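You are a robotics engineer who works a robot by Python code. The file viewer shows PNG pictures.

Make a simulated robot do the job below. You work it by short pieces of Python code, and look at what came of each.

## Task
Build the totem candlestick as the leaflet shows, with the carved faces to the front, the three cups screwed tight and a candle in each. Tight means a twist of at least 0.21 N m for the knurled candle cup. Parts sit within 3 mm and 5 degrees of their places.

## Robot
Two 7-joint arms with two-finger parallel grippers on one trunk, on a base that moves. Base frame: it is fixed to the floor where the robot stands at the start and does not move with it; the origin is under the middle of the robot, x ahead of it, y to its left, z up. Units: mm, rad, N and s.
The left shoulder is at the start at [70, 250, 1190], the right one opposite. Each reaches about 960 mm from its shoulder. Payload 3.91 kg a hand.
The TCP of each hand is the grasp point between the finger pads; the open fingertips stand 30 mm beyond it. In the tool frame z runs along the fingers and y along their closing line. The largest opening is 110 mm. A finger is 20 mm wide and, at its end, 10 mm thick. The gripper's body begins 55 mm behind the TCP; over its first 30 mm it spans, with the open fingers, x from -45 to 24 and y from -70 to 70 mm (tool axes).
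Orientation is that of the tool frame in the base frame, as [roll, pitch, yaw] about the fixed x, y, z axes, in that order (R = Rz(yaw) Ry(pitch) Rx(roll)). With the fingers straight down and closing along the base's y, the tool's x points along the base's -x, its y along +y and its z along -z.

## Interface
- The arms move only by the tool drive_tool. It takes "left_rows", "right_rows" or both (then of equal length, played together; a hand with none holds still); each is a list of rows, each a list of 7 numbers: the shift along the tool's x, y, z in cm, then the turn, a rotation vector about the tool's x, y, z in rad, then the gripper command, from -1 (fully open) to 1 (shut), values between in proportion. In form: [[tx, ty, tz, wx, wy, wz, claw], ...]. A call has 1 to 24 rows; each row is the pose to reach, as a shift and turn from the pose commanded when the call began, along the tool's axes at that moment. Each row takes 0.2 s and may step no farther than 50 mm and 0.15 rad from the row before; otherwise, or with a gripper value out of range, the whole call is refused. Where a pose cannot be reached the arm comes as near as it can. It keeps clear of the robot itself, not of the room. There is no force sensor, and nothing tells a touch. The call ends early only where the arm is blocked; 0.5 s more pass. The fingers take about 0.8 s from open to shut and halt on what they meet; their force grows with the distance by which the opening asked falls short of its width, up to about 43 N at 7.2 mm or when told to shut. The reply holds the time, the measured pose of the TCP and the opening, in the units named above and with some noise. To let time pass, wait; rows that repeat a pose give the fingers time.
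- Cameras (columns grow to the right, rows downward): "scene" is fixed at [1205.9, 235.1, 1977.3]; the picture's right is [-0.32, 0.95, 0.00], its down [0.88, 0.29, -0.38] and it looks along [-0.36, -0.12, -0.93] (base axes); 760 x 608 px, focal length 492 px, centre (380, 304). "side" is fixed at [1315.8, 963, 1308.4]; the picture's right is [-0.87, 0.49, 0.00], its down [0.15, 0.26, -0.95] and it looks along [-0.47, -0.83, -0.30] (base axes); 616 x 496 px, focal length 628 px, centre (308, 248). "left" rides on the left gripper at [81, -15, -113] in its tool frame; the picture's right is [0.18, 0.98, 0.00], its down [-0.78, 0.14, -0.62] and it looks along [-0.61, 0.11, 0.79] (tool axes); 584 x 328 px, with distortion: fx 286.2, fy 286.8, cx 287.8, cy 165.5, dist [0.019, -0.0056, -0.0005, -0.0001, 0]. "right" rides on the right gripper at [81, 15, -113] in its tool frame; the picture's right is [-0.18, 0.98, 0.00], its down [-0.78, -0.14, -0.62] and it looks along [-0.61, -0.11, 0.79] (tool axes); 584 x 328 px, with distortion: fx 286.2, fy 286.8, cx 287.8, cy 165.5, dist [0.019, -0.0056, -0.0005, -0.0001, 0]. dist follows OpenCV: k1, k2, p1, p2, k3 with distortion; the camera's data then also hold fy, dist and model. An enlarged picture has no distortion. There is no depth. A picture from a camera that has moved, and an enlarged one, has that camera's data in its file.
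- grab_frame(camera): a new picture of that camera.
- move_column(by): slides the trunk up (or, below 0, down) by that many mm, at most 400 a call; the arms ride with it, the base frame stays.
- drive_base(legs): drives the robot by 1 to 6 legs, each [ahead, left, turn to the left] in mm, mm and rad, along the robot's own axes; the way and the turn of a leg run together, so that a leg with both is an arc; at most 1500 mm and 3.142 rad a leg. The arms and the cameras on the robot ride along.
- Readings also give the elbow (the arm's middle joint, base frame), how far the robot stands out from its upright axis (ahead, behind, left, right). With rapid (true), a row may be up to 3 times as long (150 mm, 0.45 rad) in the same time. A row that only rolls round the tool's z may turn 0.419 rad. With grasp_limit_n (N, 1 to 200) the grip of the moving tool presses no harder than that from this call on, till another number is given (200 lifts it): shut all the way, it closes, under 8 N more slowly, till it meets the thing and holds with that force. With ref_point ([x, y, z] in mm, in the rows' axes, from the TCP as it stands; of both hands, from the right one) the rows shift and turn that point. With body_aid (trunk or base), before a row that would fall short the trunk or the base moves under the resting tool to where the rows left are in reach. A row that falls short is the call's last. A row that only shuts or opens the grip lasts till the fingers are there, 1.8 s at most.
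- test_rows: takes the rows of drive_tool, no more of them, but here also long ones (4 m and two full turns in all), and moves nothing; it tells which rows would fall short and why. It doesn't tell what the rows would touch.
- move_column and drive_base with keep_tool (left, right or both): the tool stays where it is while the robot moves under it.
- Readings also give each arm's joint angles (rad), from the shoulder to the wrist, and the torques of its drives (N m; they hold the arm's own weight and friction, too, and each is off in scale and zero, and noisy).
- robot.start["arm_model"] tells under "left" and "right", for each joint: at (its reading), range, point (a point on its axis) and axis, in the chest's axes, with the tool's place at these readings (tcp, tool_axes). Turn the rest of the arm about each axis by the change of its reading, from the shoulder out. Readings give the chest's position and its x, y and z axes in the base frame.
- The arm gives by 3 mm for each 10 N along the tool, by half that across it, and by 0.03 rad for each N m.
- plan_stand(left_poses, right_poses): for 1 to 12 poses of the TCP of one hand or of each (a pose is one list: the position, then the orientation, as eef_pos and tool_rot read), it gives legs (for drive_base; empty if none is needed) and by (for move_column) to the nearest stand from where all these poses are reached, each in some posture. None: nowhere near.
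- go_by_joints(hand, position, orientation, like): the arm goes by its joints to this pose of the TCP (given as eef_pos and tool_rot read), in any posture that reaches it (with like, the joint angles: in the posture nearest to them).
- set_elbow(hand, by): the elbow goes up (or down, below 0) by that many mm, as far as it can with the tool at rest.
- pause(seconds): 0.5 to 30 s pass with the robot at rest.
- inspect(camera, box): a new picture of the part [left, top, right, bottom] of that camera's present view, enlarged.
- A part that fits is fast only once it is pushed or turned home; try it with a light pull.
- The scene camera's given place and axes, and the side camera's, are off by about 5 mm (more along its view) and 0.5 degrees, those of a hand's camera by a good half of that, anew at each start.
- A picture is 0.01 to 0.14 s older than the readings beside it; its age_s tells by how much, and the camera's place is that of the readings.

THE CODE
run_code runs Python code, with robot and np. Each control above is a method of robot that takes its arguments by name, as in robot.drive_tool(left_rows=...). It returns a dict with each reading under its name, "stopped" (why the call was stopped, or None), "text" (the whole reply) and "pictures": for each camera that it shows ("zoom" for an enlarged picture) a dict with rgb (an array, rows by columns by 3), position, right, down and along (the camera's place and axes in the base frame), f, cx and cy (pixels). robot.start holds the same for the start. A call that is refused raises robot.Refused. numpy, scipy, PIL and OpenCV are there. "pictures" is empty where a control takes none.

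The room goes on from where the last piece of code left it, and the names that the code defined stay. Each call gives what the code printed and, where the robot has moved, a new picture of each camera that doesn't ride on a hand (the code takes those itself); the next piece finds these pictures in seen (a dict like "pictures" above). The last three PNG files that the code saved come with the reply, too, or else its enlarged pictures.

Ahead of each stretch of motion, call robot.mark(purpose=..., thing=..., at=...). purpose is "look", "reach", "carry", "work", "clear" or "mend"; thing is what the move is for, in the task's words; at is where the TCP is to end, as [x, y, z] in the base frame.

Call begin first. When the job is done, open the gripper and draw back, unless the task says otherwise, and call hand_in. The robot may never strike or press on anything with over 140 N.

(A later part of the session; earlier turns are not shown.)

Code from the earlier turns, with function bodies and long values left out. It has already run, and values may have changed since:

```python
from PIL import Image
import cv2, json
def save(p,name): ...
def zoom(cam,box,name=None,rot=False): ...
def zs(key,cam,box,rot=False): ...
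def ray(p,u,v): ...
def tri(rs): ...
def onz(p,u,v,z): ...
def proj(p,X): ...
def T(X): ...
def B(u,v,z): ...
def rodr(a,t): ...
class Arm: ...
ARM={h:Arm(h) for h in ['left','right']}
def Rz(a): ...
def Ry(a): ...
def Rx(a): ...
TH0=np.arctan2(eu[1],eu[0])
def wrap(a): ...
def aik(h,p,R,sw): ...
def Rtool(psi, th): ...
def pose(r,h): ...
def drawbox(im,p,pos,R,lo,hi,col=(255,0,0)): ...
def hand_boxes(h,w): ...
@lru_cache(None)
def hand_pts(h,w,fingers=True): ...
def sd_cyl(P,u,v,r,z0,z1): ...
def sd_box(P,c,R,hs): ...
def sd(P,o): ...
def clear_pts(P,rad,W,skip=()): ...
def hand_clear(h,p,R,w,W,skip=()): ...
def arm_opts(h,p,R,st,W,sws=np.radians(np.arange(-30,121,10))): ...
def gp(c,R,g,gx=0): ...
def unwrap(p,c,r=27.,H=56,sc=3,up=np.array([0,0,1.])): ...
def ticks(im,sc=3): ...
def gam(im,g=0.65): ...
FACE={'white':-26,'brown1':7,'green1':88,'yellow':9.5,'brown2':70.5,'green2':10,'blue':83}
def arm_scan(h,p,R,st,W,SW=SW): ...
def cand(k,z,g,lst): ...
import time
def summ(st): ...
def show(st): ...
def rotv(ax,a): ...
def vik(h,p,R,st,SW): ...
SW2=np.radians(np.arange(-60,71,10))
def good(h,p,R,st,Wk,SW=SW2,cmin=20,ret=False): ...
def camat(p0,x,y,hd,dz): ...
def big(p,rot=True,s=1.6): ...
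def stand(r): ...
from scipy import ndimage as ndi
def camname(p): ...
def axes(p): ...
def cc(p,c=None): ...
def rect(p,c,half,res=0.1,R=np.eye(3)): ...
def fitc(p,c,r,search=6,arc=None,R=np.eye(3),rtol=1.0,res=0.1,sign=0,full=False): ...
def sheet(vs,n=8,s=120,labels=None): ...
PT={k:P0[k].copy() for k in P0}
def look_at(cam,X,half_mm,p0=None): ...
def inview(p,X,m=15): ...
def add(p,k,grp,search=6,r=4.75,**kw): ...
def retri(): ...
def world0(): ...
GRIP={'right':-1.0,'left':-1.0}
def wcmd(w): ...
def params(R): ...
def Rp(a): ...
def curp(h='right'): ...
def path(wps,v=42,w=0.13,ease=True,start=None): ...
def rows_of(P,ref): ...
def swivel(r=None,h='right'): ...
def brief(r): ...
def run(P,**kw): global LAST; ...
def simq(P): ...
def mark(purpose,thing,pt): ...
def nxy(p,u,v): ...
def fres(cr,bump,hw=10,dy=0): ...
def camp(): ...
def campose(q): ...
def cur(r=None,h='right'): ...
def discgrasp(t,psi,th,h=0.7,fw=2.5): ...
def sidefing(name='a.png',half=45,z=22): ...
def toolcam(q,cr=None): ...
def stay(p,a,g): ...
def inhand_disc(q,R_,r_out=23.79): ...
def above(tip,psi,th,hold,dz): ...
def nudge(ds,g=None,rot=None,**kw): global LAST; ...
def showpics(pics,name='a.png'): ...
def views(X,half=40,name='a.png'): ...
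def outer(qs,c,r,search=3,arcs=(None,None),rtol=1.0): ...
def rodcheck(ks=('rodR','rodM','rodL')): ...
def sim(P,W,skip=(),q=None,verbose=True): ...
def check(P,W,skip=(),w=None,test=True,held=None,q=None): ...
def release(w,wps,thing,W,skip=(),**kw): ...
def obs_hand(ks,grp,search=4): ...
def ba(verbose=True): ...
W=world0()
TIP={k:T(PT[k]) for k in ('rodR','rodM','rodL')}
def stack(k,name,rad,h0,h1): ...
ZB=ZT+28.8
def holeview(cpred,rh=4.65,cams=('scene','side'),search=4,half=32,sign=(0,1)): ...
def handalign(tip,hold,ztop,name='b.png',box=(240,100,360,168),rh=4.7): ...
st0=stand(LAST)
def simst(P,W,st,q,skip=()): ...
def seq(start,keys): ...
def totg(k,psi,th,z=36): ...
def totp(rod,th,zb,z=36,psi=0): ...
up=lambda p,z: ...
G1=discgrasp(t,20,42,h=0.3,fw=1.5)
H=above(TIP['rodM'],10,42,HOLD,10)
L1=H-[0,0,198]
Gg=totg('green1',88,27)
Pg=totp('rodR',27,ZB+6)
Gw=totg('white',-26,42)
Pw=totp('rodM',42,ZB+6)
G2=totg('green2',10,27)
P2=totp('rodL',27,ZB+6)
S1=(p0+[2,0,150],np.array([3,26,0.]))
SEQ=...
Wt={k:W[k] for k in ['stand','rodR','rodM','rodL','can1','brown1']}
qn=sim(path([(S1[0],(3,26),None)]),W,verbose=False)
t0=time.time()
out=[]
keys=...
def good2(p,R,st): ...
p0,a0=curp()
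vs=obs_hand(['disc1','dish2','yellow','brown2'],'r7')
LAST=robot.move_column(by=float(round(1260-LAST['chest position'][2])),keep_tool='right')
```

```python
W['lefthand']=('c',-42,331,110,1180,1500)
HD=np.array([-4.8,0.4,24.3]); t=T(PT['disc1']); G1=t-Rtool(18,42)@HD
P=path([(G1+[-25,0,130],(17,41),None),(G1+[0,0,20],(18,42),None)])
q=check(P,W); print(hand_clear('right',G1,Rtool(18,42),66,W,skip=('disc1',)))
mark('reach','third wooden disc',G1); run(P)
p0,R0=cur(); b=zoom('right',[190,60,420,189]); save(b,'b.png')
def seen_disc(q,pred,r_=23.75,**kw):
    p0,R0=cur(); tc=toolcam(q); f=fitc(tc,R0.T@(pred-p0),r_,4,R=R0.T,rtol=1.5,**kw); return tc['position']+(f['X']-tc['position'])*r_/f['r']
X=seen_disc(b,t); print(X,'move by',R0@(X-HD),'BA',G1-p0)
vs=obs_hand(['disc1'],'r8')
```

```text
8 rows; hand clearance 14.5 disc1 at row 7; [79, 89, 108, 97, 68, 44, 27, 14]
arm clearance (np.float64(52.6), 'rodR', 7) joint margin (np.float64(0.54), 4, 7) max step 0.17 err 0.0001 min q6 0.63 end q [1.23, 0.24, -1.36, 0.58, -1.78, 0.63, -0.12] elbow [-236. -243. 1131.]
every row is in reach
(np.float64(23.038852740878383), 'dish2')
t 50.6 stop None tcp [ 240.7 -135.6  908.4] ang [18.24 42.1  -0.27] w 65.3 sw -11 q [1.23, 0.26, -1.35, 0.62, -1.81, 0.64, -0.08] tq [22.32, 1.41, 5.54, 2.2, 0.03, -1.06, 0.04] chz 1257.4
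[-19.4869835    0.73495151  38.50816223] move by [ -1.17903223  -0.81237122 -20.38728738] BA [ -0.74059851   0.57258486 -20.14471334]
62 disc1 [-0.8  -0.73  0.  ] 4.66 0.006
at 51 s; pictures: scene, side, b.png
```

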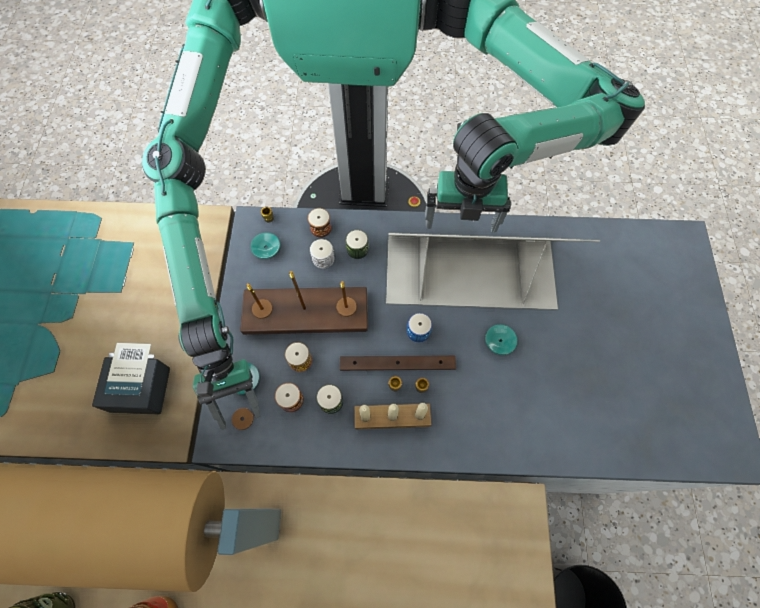

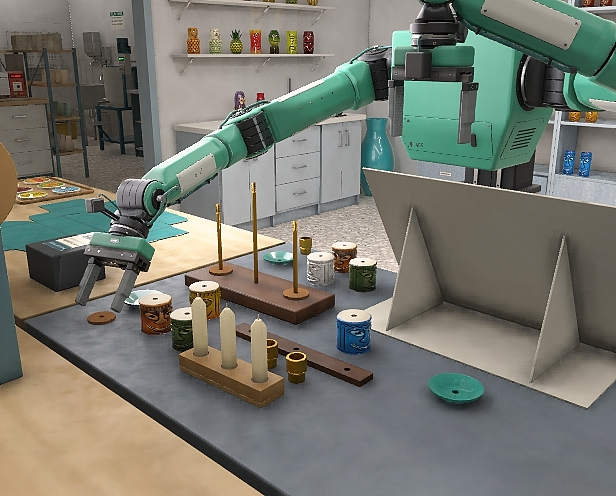

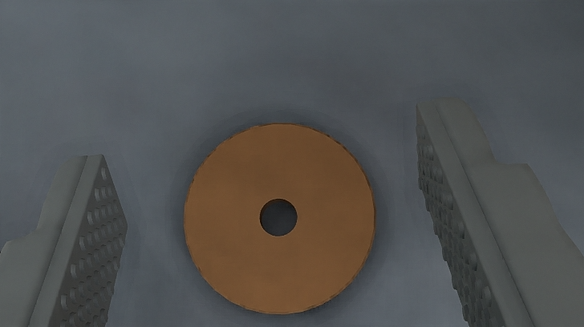

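```python
d=np.array([-1.1,-0.6,-20.8])
nudge([d*[1,1,0.5],d*[1,1,0.9],d,d],g=[None,None,None,1.0],grasp_limit_n=20)
p0,R0=cur(); b=zoom('right',[190,60,420,189]); HOLD=inhand_disc(b,R0,23.75); print(HOLD); save(b,'b.png')
qs=views(p0+R0@HOLD,20)
TH=float(params(R0)[1]); tip=TIP['rodM']; W.pop('disc1')
H=above(tip,10,TH,HOLD,6+4.5)
P=path([(p0+[0,0,80],(18,TH),None),(np.array([185,-110,1075.]),(15,TH),None),(np.array([60,-25,1138.]),(11,TH),None),(H+[0,0,12],(10,TH),None),(H,(10,TH),None)])
q=check(P,W,w=46,held=(HOLD,24,-6,0))
P2=[stay(H-[0,0,z],(10,TH),1) for z in range(10,200,21)]; check(P2,W,w=46,q=q,skip=('board',))
```

```text
t 53.2 stop None tcp [ 239.5 -136.9  888.3] ang [18.04 42.3   0.06] w 46.4 sw -11 q [1.2, 0.24, -1.34, 0.56, -1.78, 0.61, -0.14] tq [20.24, 1.02, 3.91, 1.84, -0.07, -0.42, -0.06] chz 1257.4
[-5.01356191  0.28313186 24.84352861]
13 rows; hand clearance 19.0 rodM at row 12; [41, 54, 67, 89, 114, 119, 101, 88, 73, 64, 38, 25, 19]
held clearance (np.float64(4.5), 'rodM') [31, 54, 75, 94, 117, 141, 145, 124, 90, 56, 26, 17, 4]
arm clearance (np.float64(54.4), 'rodR', 0) joint margin (np.float64(0.55), 4, 0) max step 0.15 err 0.0001 min q6 0.63 end q [1.48, 0.59, -1.47, 1.93, -2.28, 1.31, 1.14] elbow [-276. -368. 1230.]
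every row is in reach
10 rows; hand clearance 6.0 rodM at row 9; [18, 18, 18, 18, 18, 18, 18, 18, 6, 5]
arm clearance (np.float64(90.8), 'rodM', 8) joint margin (np.float64(0.21), 5, 9) max step 0.04 err 0.0000 min q6 1.08 end q [1.19, 0.56, -1.62, 1.79, -2.65, 1.08, 1.26] elbow [-292. -355. 1128.]
at 53 s; pictures: scene, side, b.png, a.png
```

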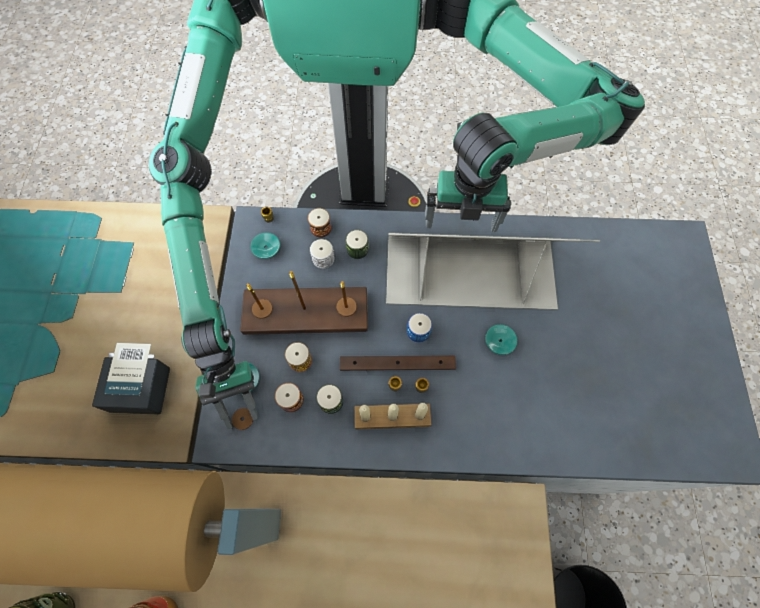

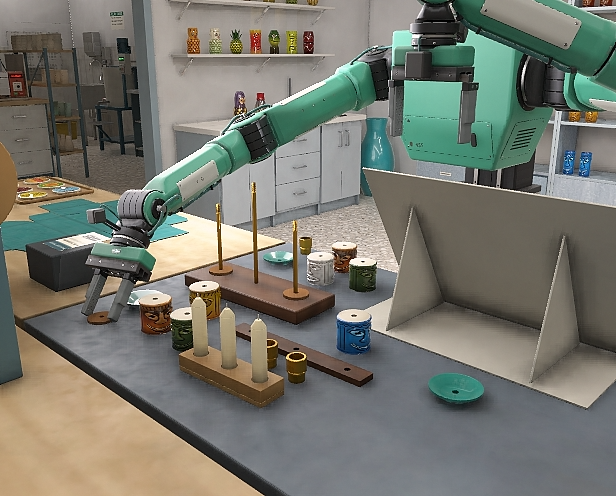

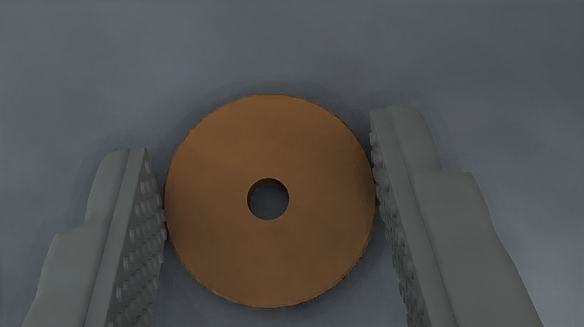

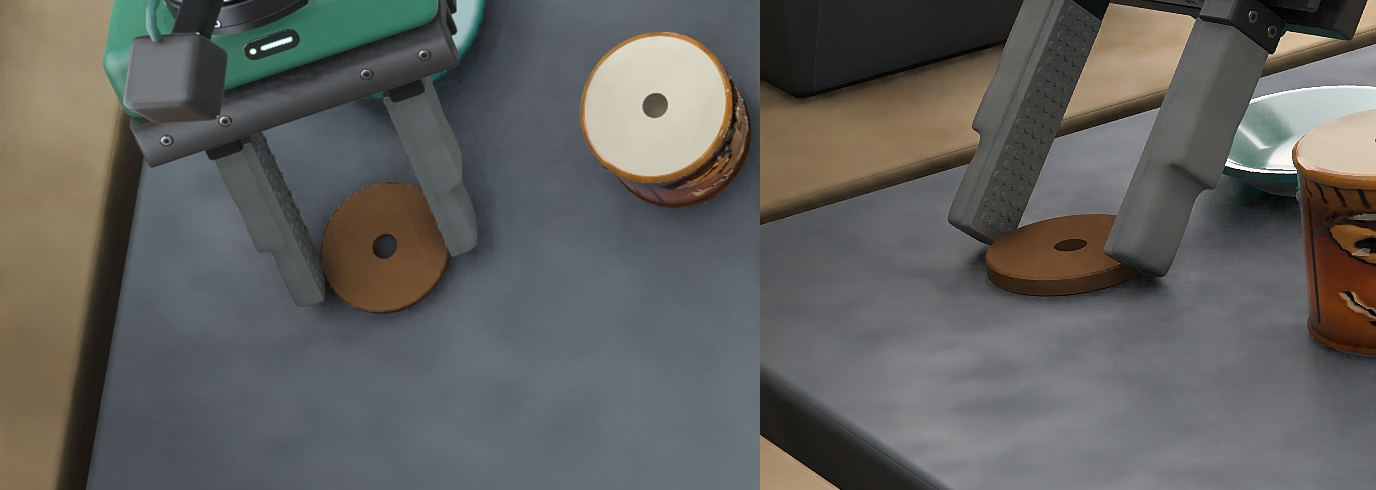

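```python
mark('carry','third wooden disc onto the middle rod',above([tip[0],tip[1],ZB],10,TH,HOLD,6)); run(P)
p0,R0=cur(); Xh,e,pics=holeview(p0+R0@HOLD); print('pred',(p0+R0@HOLD-tip).round(2),'tri',(Xh-tip).round(2),e); showpics(pics)
def handview(tip,hold,ztop,name='b.png',box=(240,100,360,168),rh=4.7,half=9):
    """top-down view (u right, v down) at the rod tip's height, centred where the held hole's axis meets it"""
    p0,R0=cur(); q=zoom('right',list(box)); tc=toolcam(q); fh=fitc(tc,hold,rh,1.5,R=R0.T,rtol=0.4)
    im,g=rect(tc,fh['X']+R0.T@[0,0,tip[2]-ztop],half,0.04,R0.T); im=gam(im); c=int(half/0.04)
    cv2.circle(im,(c,c),int(3.05/0.04),(255,0,0),1); cv2.drawMarker(im,(c,c),(255,0,0),0,50)
    Image.fromarray(np.hstack([cv2.resize(gam(q['rgb']),(int(im.shape[0]*q['rgb'].shape[1]/q['rgb'].shape[0]),im.shape[0])),im])).save(name); return fh
fh=handview(tip,HOLD,Xh[2]); print(fh['X'],inhand_disc(zoom('right',[190,60,420,189]),R0,23.75))
```

```text
t 57.0 stop None tcp [-1.4800e+01 -1.1000e+00  1.1165e+03] ang [10.2  42.11 -0.11] w 46.4 sw -5 q [1.49, 0.59, -1.46, 1.94, -2.27, 1.32, 1.14] tq [17.05, 2.03, 9.85, -0.08, -0.88, -0.59, 0.02] chz 1253.3
pred [-0.1   0.73  9.99] tri [ 0.58  2.26 10.33] [0.02 0.02]
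[-4.92033593  0.2724914  24.92776376] [-5.30800117  0.19630278 25.87438109]
at 57 s; pictures: scene, side, a.png, b.png
```

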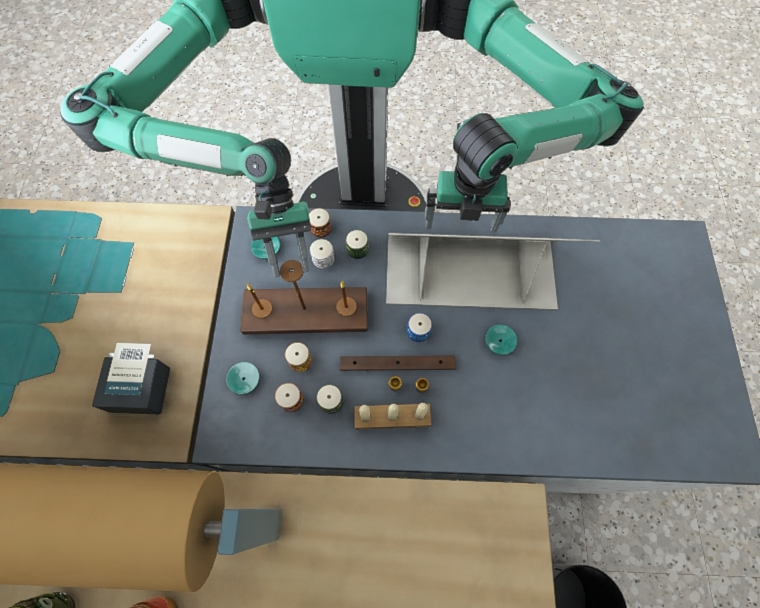

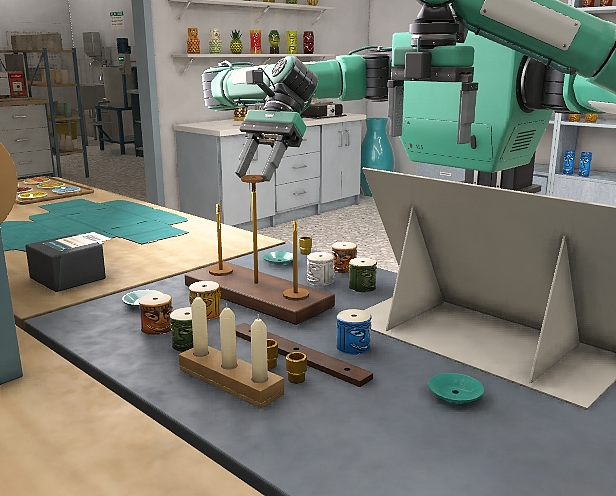

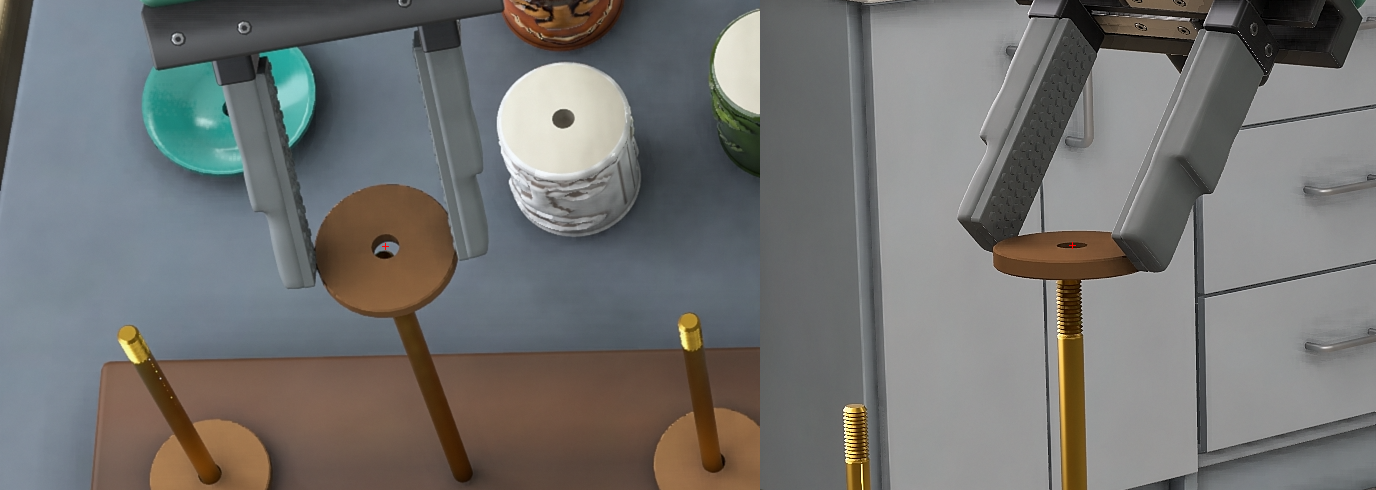

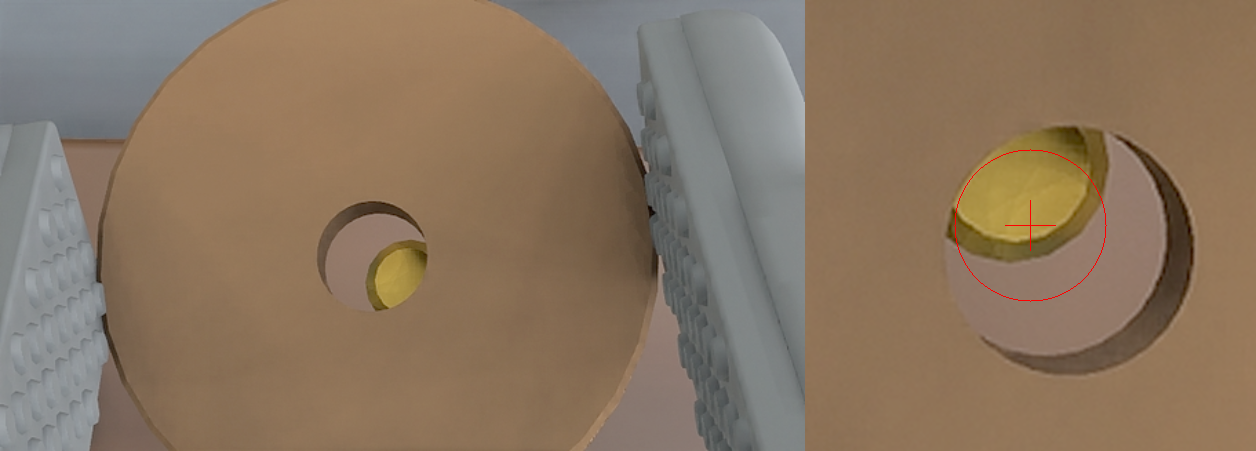

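```python
nudge([[-0.6,-2.35,z] for z in (-1.5,-4,-8,-18,-40,-70)])
p0,R0=cur(); print((p0+R0@HOLD-tip).round(2))
b=zoom('right',[240,100,360,168]); Image.fromarray(gam(b['rgb'])).save('b.png')
print(inhand_disc(zoom('right',[190,60,420,189]),R0,23.75))
qs=views(p0+R0@HOLD+[0,0,0],25); rodcheck()
```

```text
t 58.6 stop None tcp [ -14.5   -4.1 1045.6] ang [ 1.015e+01  4.215e+01 -2.000e-02] w 46.4 sw -6 q [1.37, 0.6, -1.5, 1.92, -2.41, 1.25, 1.17] tq [17.31, 2.74, 9.95, 1.14, -0.82, -0.42, 0.03] chz 1253.3
[  0.25  -2.16 -60.93]
[-5.29276914  0.16341542 25.65388596]
{'rodR': [[0.0, 0.0, 0.98], [0.0, 0.0, 0.89]], 'rodM': [[0.0, 0.0, 0.96], [0.0, 0.0, 0.71]], 'rodL': [[0.36, 0.0, 0.81], [0.0, 0.0, 0.95]]}
at 59 s; pictures: scene, side, b.png, a.png
```

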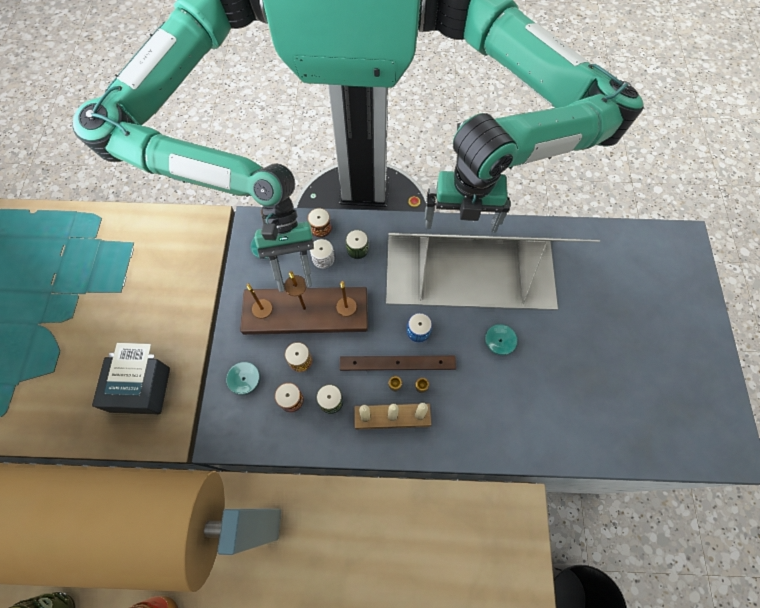

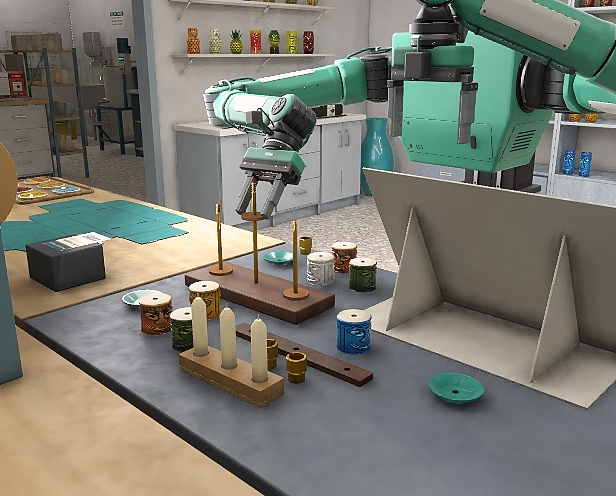

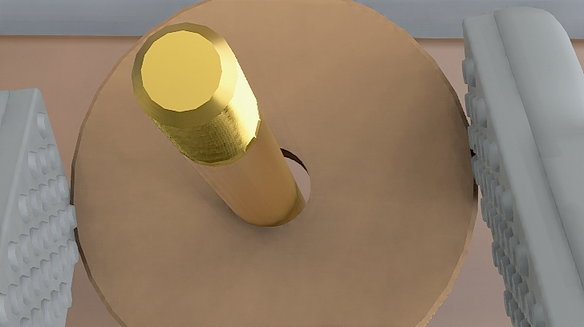

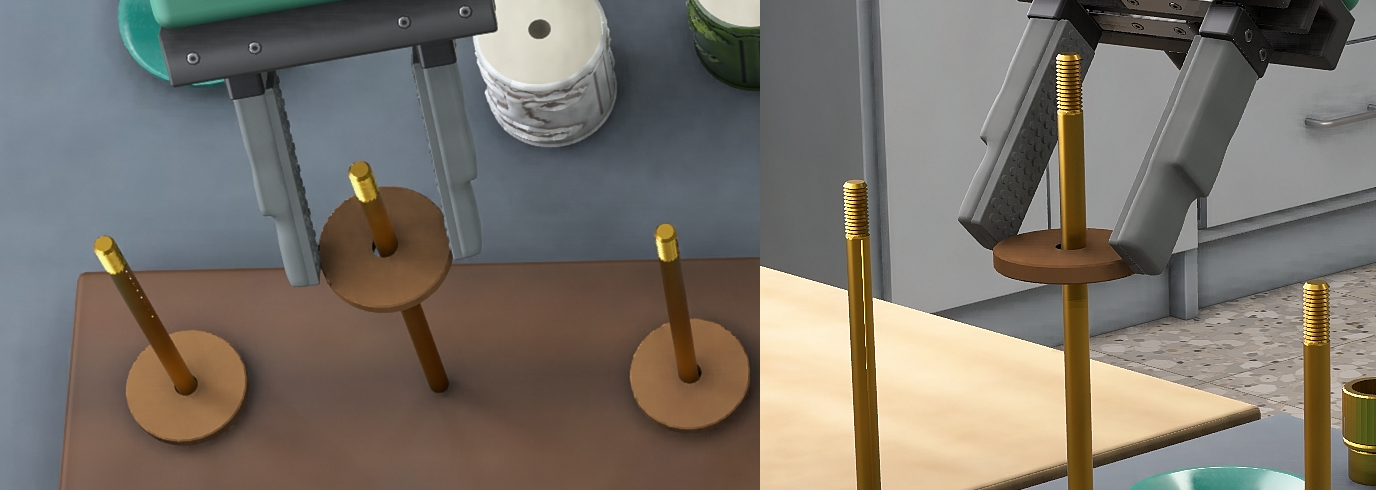

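```python
nudge([[-0.2,0.9+0.004*-z,z] for z in (-22,-55,-88,-112,-123,-127.5)])
p0,a0=curp(); print(p0+cur()[1]@HOLD); qs=views(p0+cur()[1]@HOLD,30); stack('rodM','discM',24,0,6)
Gg=totg('green1',88,27); g0=GRIP['right']; GRIP['right']=wcmd(72)
P=path([(p0+[-22,-3,25],(10,42),None),(p0+[-65,-5,75],(14,41),None)]); q=check(P,W,skip=('board','discM'),test=False)
P=path([([-140,35,1000],(55,32),None),(up(Gg,985),(88,27),None),(Gg+[0,0,45],(88,27),None),(Gg,(88,27),None)],start=(P[-1][0],np.array([14,41,0]))); check(P,W,q=q); print(np.array([np.r_[x[0],x[3]] for x in P]).round())
GRIP['right']=g0
```

```text
t 60.1 stop None tcp [-15.4  -3.2 917.5] ang [10.17 42.07 -0.11] w 46.4 sw -5 q [1.19, 0.56, -1.6, 1.81, -2.65, 1.1, 1.24] tq [17.27, 3.12, 9.29, 3.12, -0.84, -0.38, 0.03] chz 1252.9
[ -2.60020439  -1.24110177 895.66535182]
4 rows; hand clearance 18.6 rodM at row 0; [18, 36, 47, 52]
arm clearance (np.float64(103.6), 'rodM', 0) joint margin (np.float64(0.23), 5, 0) max step 0.10 err 0.0000 min q6 1.12 end q [1.27, 0.68, -1.57, 2.08, -2.53, 1.22, 1.22] elbow [-310. -392. 1159.]
13 rows; hand clearance 8.0 green1 at row 11; [54, 52, 52, 53, 53, 53, 53, 52, 50, 45, 22, 8, 8]
arm clearance (np.float64(119.4), 'white', 12) joint margin (np.float64(0.38), 5, 0) max step 0.15 err 0.0000 min q6 0.88 end q [1.35, 0.45, -1.78, 1.89, -1.78, 0.88, -0.17] elbow [-256. -319. 1169.]
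[[ -87.   -7.  994.   18.]
 [ -99.   -2.  997.   25.]
 [-110.    4.  999.   32.]
 [-120.   13. 1000.   40.]
 [-130.   23. 1000.   47.]
 [-139.   34. 1000.   54.]
 [-147.   48. 1000.   62.]
 [-155.   65.  999.   69.]
 [-163.   85.  997.   76.]
 [-170.  106.  993.   84.]
 [-174.  119.  969.   88.]
 [-174.  119.  927.   88.]
 [-174.  119.  912.   88.]]
at 60 s; pictures: scene, side, a.png
```

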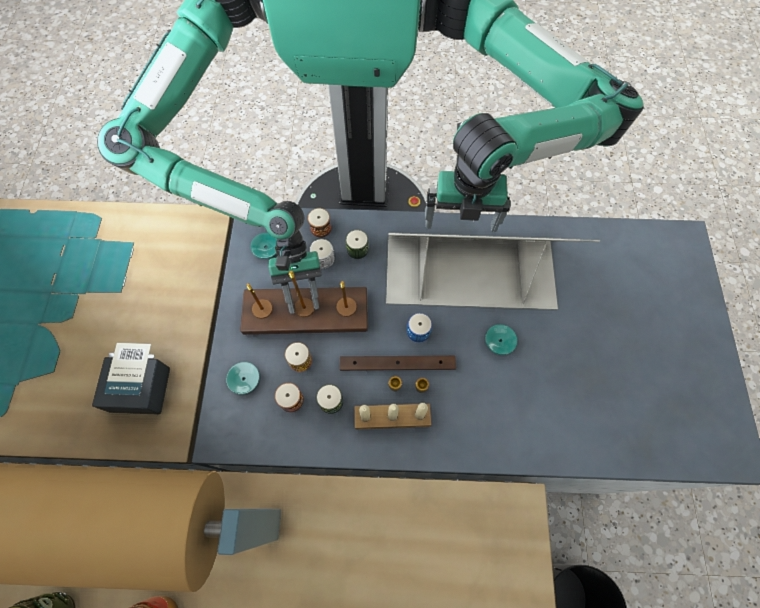

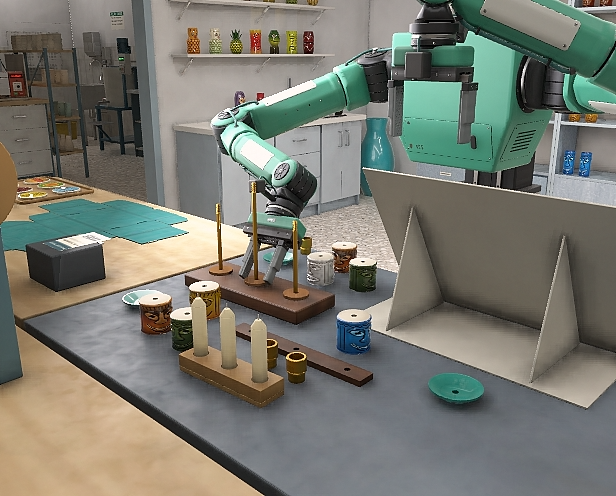

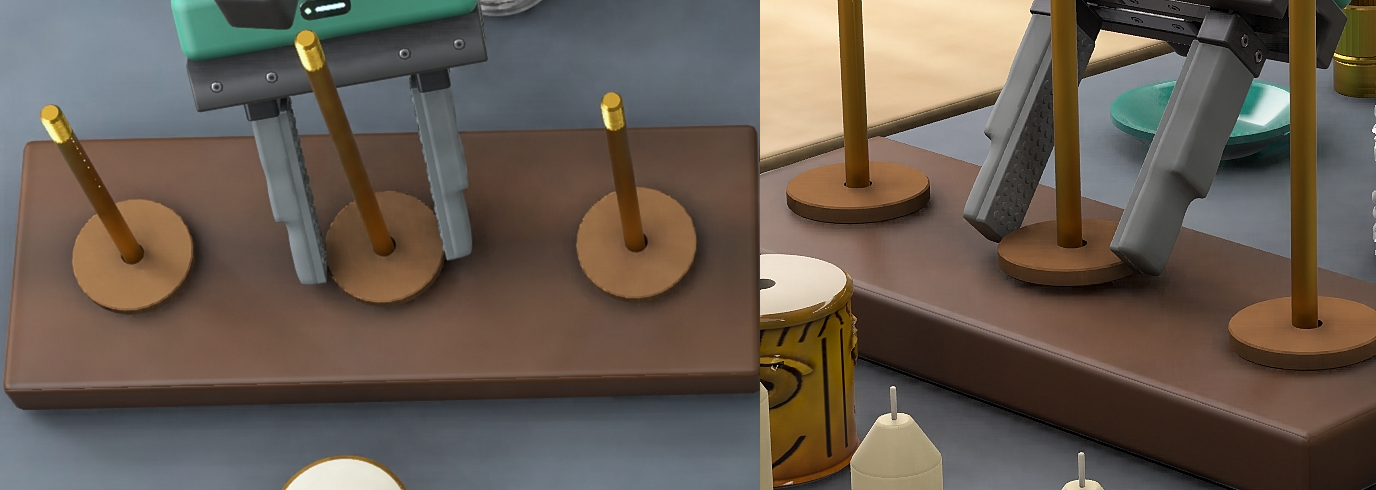

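```python
release(72,[(p0+[-22,-3,25],(10,42),None),(p0+[-65,-5,75],(14,41),None)],'third wooden disc',W,skip=('board','discM'))
P=path([([-140,35,1000],(55,32),None),(up(Gg,985),(88,27),None),(Gg+[0,0,45],(88,27),None),(Gg,(88,27),None)])
mark('reach','green totem',Gg); run(P)
def inhand_tot(pred,name='b.png'):
    """top-hole centre in the tool frame; depth from the known height of the top (pred, table frame)"""
    p0,R0=cur(); q=zoom('right',[170,50,430,196]); tc=toolcam(q); c0=R0.T@(pred-p0)
    f=fitc(tc,c0,4.67,5,R=R0.T,rtol=0.8,sign=1); Image.fromarray(gam(q['rgb'])).save(name)
    Xs=tc['position']+(f['X']-tc['position'])*4.67/f['r']
    return f['X'],Xs,f
X,Xs,f=inhand_tot(T(PT['green1'])); p0,R0=cur(); print(X,Xs,f['r'])
HT=lambda th: np.array([0,0.3,17])+Rtool(0,th).T@[0,0,19]
print('want',HT(27),'move by',R0@(X-HT(27)))
Image.fromarray(camp()['rgb']).save('a.png')
```

```text
5 rows; hand clearance 6.5 rodM at row 0; [6, 18, 36, 47, 52]
arm clearance (np.float64(91.1), 'rodM', 0) joint margin (np.float64(0.22), 5, 0) max step 0.10 err 0.0000 min q6 1.09 end q [1.27, 0.68, -1.57, 2.08, -2.53, 1.22, 1.22] elbow [-310. -392. 1159.]
t 61.7 stop None tcp [-80.1  -6.1 993. ] ang [13.88 40.98 -0.5 ] w 72.4 sw -5 q [1.29, 0.66, -1.58, 2.09, -2.53, 1.24, 1.24] tq [15.39, 2.06, 8.92, 2.1, -0.83, -0.35, 0.03] chz 1253.2
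t 64.8 stop None tcp [-174.9  118.5  913.8] ang [88.33 27.25  0.12] w 72.4 sw 1 q [1.34, 0.46, -1.77, 1.89, -1.79, 0.89, -0.17] tq [16.81, 1.82, 9.14, 2.73, -0.04, -0.77, 0.08] chz 1256.0
[7.74360022 0.88642304 1.58270759] [7.91369215 0.91129356 1.32492124] 4.680736129810871
want [8.6258195  0.3        0.07087604] move by [ 0.58029126 -0.10850007 -1.74909326]
at 65 s; pictures: scene, side, b.png, a.png
```

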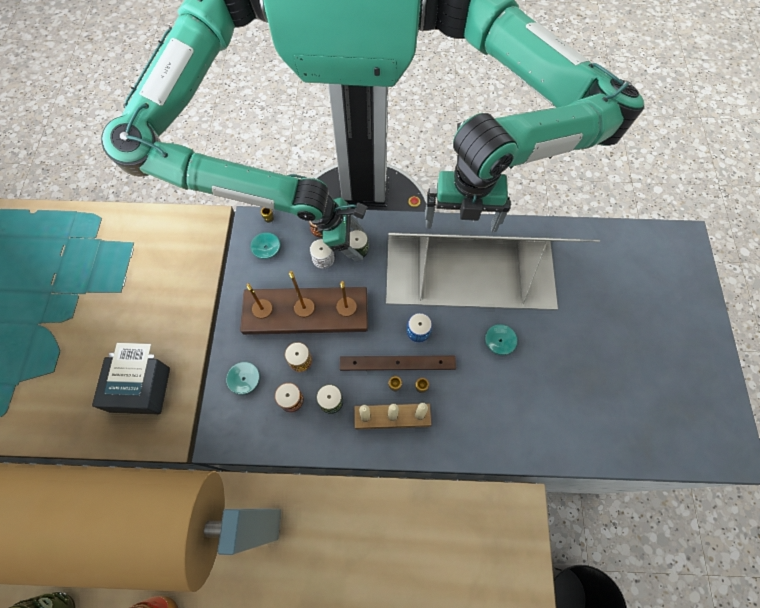

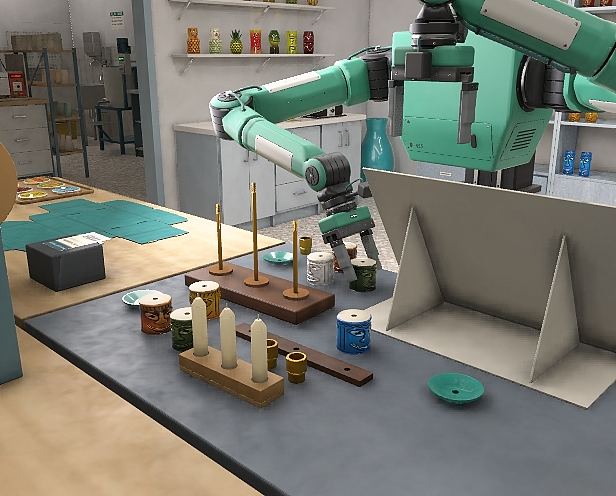

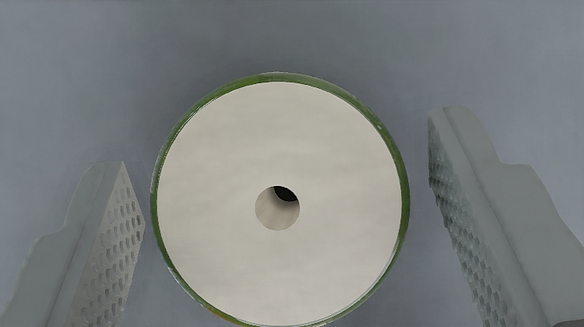

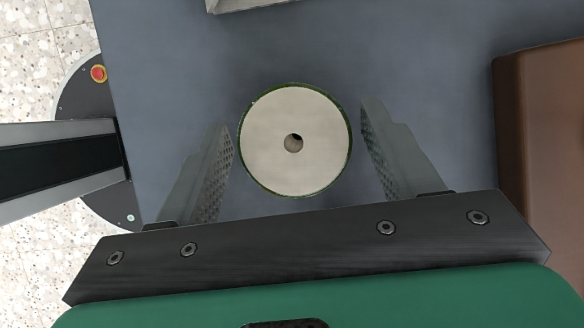

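```python
nudge([[0,0,0]],g=[1.0],grasp_limit_n=30)
assert 49<LAST['right_gripper_width']<57
HOLD,Xs,f=inhand_tot(T(PT['green1'])); p0,a0=curp(); print(HOLD,Xs,a0); W.pop('green1')
BOARD=0.42
def place_angles(k,a0,face_to=BOARD): return (a0[0]-FACE[k]+face_to,a0[1],a0[2])
A=place_angles('green1',a0); tip=TIP['rodL']
def over(tip,A,hold,dz): return np.array([tip[0],tip[1],tip[2]+dz])-Rp(A)@hold
H=over(tip,A,HOLD,55+5)
P=path([(p0+[0,-2,70],a0,None),(np.array([-120,100,1075.]),(45,A[1],A[2]),None),(H+[-18,0,20],(6,A[1],A[2]),None),(H+[0,0,10],A,None),(H,A,None)])
q=check(P,W,w=54,held=(HOLD,28,-55,0)); print(np.array([np.r_[x[0],x[3]] for x in P]).round())
P2=[stay(H-[0,0,z],A,1) for z in range(10,141,13)]; check(P2,W,w=54,q=q,skip=('board',))
```

```text
t 66.2 stop None tcp [-173.2  117.9  914.3] ang [88.21 27.15  0.32] w 54.5 sw 1 q [1.34, 0.46, -1.77, 1.89, -1.78, 0.89, -0.18] tq [16.69, 1.52, 9.26, 2.25, -0.04, -0.67, 0.07] chz 1256.0
[7.59142926 0.14511772 2.04442992] [7.82210663 0.1810791  1.69410464] [88.21243913 27.15014707  0.32497191]
16 rows; hand clearance 35.3 rodL at row 15; [43, 60, 72, 78, 79, 76, 72, 67, 63, 60, 59, 59, 59, 55, 46, 35]
held clearance (np.float64(5.0), 'rodL') [33, 33, 51, 61, 64, 66, 68, 69, 70, 62, 48, 34, 25, 24, 18, 5]
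arm clearance (np.float64(83.5), 'lefthand', 15) joint margin (np.float64(0.5), 4, 5) max step 0.15 err 0.0000 min q6 0.91 end q [1.63, 0.27, -1.65, 1.65, -1.97, 1.38, 1.34] elbow [-218. -252. 1280.]
every row is in reach
[[-1.730e+02  1.170e+02  9.360e+02  8.800e+01]
 [-1.730e+02  1.160e+02  9.750e+02  8.800e+01]
 [-1.690e+02  1.130e+02  1.012e+03  8.500e+01]
 [-1.620e+02  1.090e+02  1.031e+03  7.800e+01]
 [-1.540e+02  1.060e+02  1.043e+03  7.100e+01]
 [-1.460e+02  1.040e+02  1.053e+03  6.400e+01]
 [-1.370e+02  1.020e+02  1.062e+03  5.700e+01]
 [-1.270e+02  1.000e+02  1.069e+03  5.000e+01]
 [-1.160e+02  1.000e+02  1.078e+03  4.300e+01]
 [-1.030e+02  1.000e+02  1.086e+03  3.600e+01]
 [-8.800e+01  1.000e+02  1.094e+03  2.900e+01]
 [-7.200e+01  1.000e+02  1.101e+03  2.200e+01]
 [-5.400e+01  1.000e+02  1.105e+03  1.500e+01]
 [-3.400e+01  1.000e+02  1.108e+03  8.000e+00]
 [-1.200e+01  1.000e+02  1.101e+03  1.000e+00]
 [-1.000e+01  1.000e+02  1.088e+03  1.000e+00]]
11 rows; hand clearance 12.4 rodL at row 9; [28, 23, 22, 22, 22, 22, 22, 19, 12, 12, 12]
arm clearance (np.float64(60.3), 'stand', 10) joint margin (np.float64(0.64), 2, 10) max step 0.02 err 0.0000 min q6 1.22 end q [1.44, 0.24, -1.78, 1.58, -2.18, 1.22, 1.41] elbow [-217. -241. 1204.]
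at 66 s; pictures: scene, side, b.png
```

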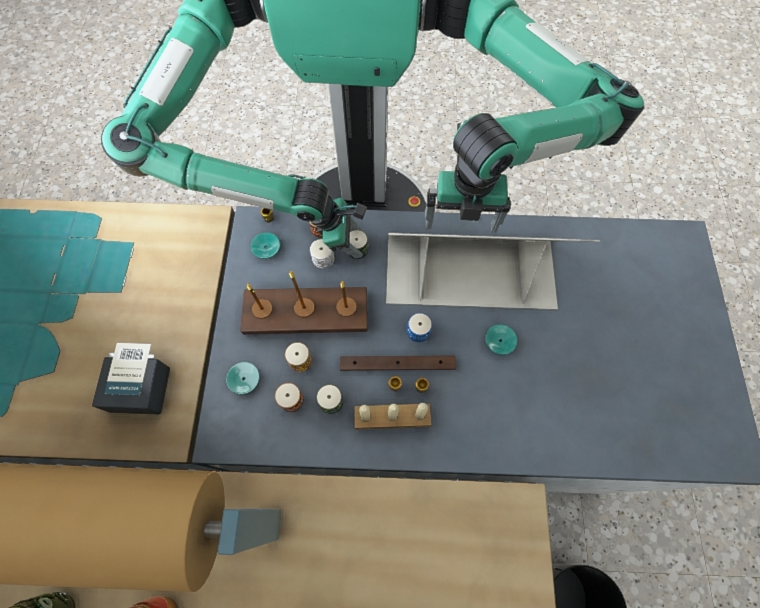

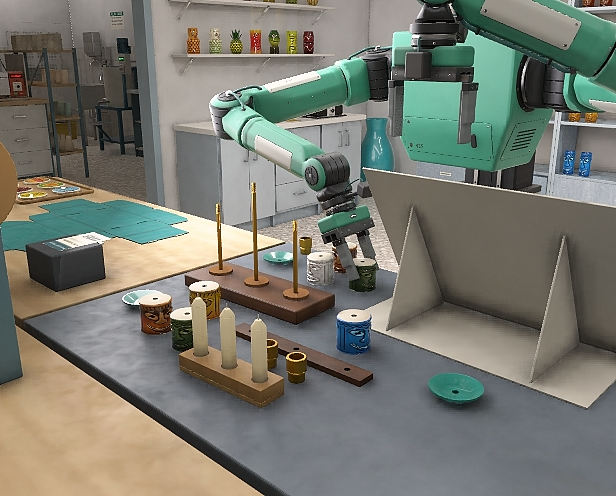

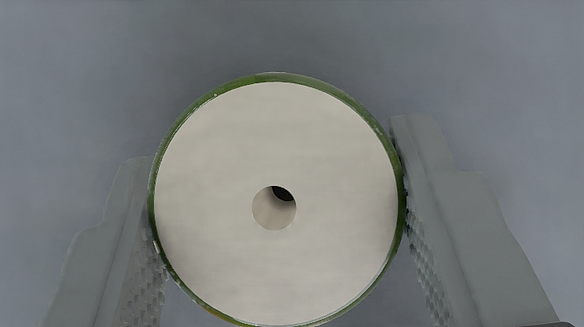

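```python
QG=zoom('right',[250,105,350,175])
mark('carry','green totem onto the left rod',over([tip[0],tip[1],ZB],A,HOLD,61)); run(P)
p0,R0=cur(); Xh,e,pics=holeview(p0+R0@HOLD,sign=(1,1),half=45); print('pred',(p0+R0@HOLD-tip).round(2),'tri',(Xh-tip).round(2),e); showpics(pics)
def facepic(c,name='c.png',lo=-75,hi=115):
    ims=[]
    for cam in ('scene','side'):
        q=look_at(cam,B(*c)-[0,0,27],36); ims.append(cv2.resize(unwrap(cc(q),B(*c),r=27.3,H=55,sc=6),(2160,240),interpolation=cv2.INTER_AREA))
    im=ticks(gam(np.vstack(ims)),6); cv2.line(im,(1080,0),(1080,480),(255,255,0),1); cv2.line(im,(1620,0),(1620,480),(255,255,0),1)
    Image.fromarray(im[:,(180+lo)*6:(180+hi)*6]).save(name)
facepic(Xh)
QH=zoom('right',[250,105,350,175]); Image.fromarray(np.hstack([gam(QG['rgb']),gam(QH['rgb'])])).save('b.png')
```

```text
t 69.9 stop None tcp [ -12.4   99.8 1086.7] ang [ 0.43 27.41  0.2 ] w 54.2 sw 5 q [1.63, 0.27, -1.64, 1.67, -1.99, 1.39, 1.36] tq [19.11, 1.51, 10.1, -0.9, -0.88, -0.4, 0.04] chz 1258.9
pred [-2.06 -0.12 58.68] tri [-2.19  0.83 58.36] [0. 0.]
at 70 s; pictures: scene, side, a.png, c.png, b.png
```

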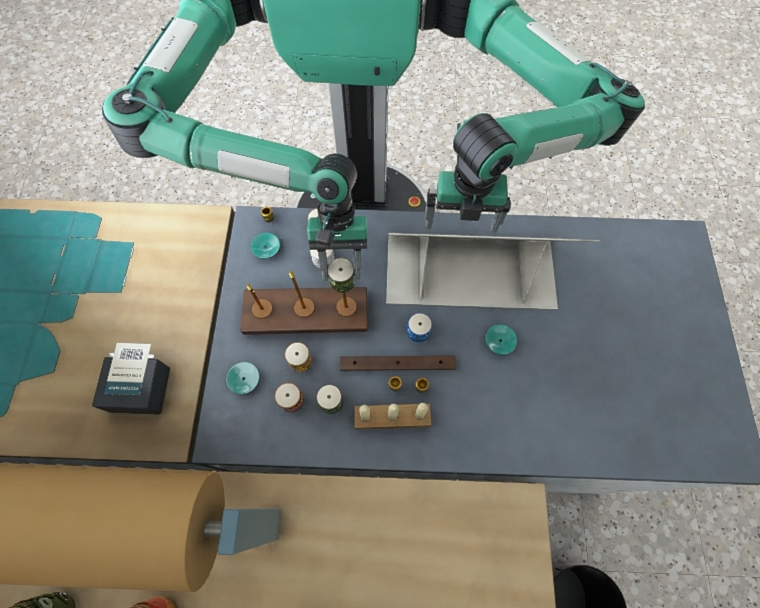

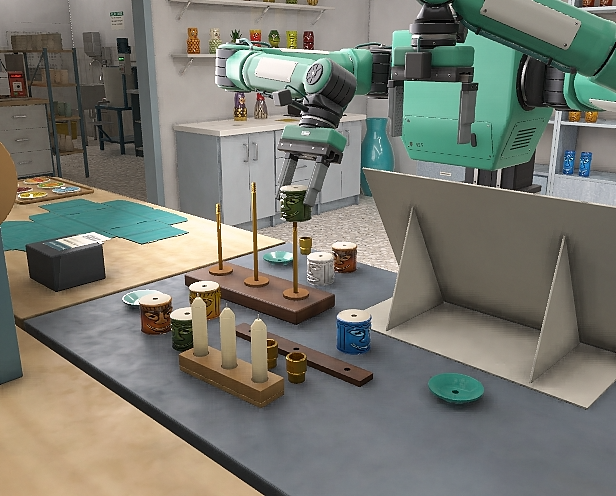

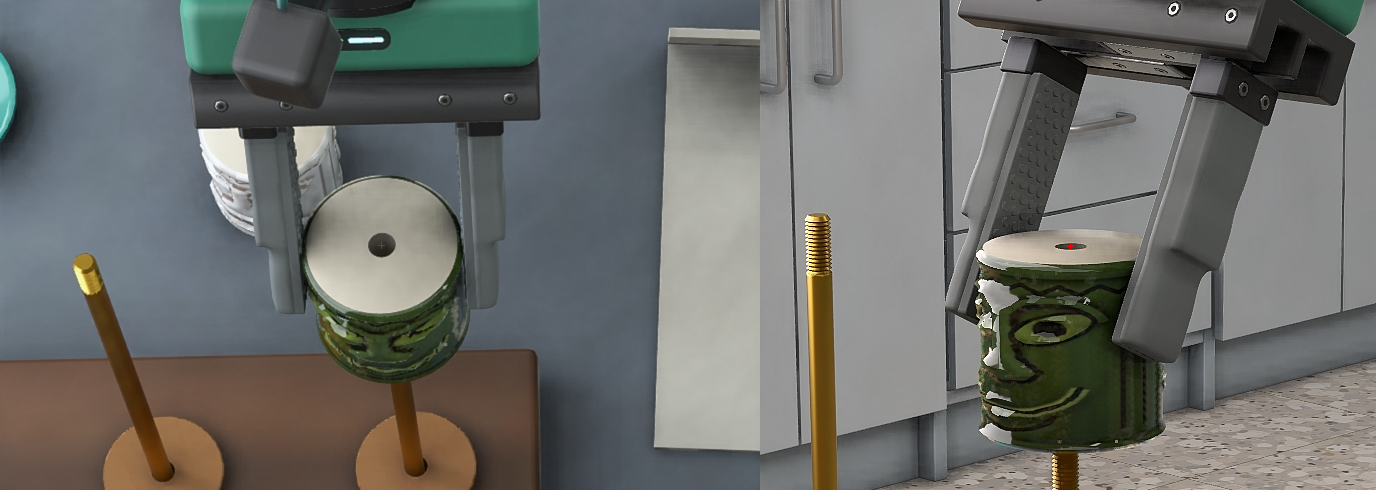

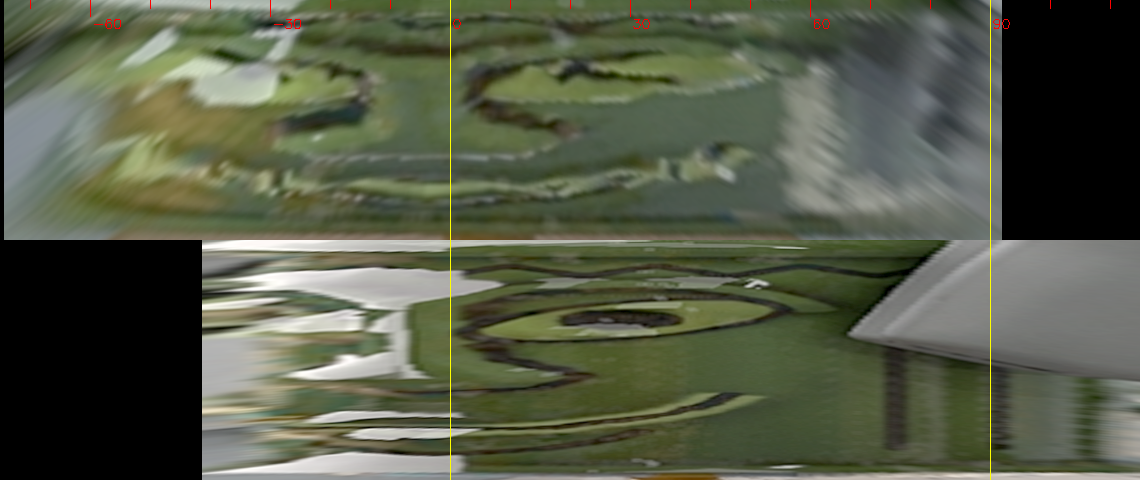

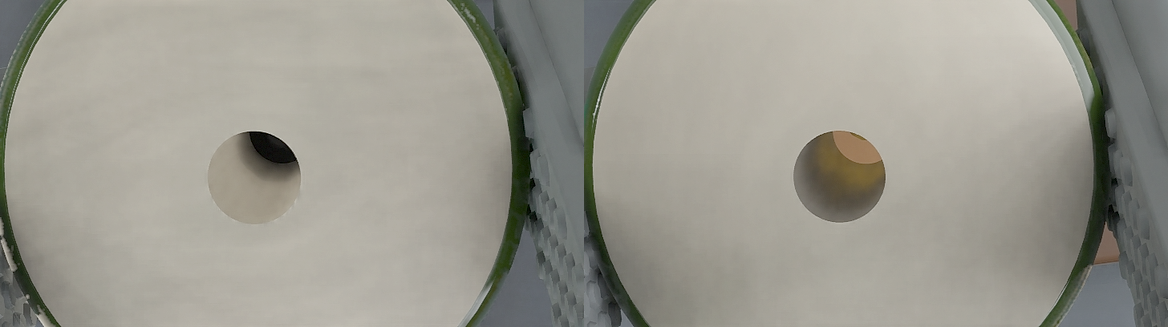

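```python
def grooves(q,c,guess,r,zr=(14,44),half=16):
    az=np.arange(guess-half,guess+half,0.1); z=-np.linspace(*zr,40); a=np.radians(az)+TH0
    X=B(*c)+r*np.stack([np.cos(a),np.sin(a),a*0],-1)[None]+z[:,None,None]*np.array([0,0,1.]); uv=proj(cc(q),X).astype(np.float32)
    pr_=np.median(cv2.remap(q['rgb'],uv[...,0],uv[...,1],cv2.INTER_CUBIC).astype(float).sum(-1),0); d=ndi.gaussian_filter1d(pr_,10)-ndi.gaussian_filter1d(pr_,35)
    n=len(az)//2; return round(az[d[:n].argmin()],1),round(az[n+d[n:].argmin()],1)
c=T(PT['blue']); qs=[look_at(cam,PT['blue']-[0,0,27],36) for cam in ('scene','side')]
for r_ in (25.5,26,26.5,27): print(r_,[grooves(q,c,-7,r_) for q in qs])
c=T(PT['white']); qs=[look_at(cam,PT['white']-[0,0,27],36) for cam in ('scene','side')]
for r_ in (25.5,26,26.5,27): print('white',r_,[grooves(q,c,64,r_) for q in qs])
q=look_at('side',B(*Xh)-[0,0,27],36)
for r_ in (25.5,26,26.5,27): print('held',r_,grooves(q,Xh,85,r_,zr=(33,47)))
```

```text
25.5 [(np.float64(-15.8), np.float64(3.3)), (np.float64(-17.8), np.float64(1.5))]
26 [(np.float64(-15.8), np.float64(2.9)), (np.float64(-16.3), np.float64(2.2))]
26.5 [(np.float64(-15.8), np.float64(2.5)), (np.float64(-14.8), np.float64(3.0))]
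27 [(np.float64(-15.7), np.float64(2.2)), (np.float64(-13.5), np.float64(3.7))]
white 25.5 [(np.float64(58.0), np.float64(79.9)), (np.float64(57.0), np.float64(76.2))]
white 26 [(np.float64(56.8), np.float64(76.2)), (np.float64(56.6), np.float64(75.4))]
white 26.5 [(np.float64(55.7), np.float64(74.1)), (np.float64(56.3), np.float64(74.6))]
white 27 [(np.float64(54.7), np.float64(72.0)), (np.float64(55.9), np.float64(73.9))]
held 25.5 (np.float64(77.1), np.float64(96.8))
held 26 (np.float64(76.3), np.float64(95.2))
held 26.5 (np.float64(75.5), np.float64(93.7))
held 27 (np.float64(74.8), np.float64(92.4))
at 70 s; pictures: 266_zoom.png, 267_zoom.png, 268_zoom.png
```

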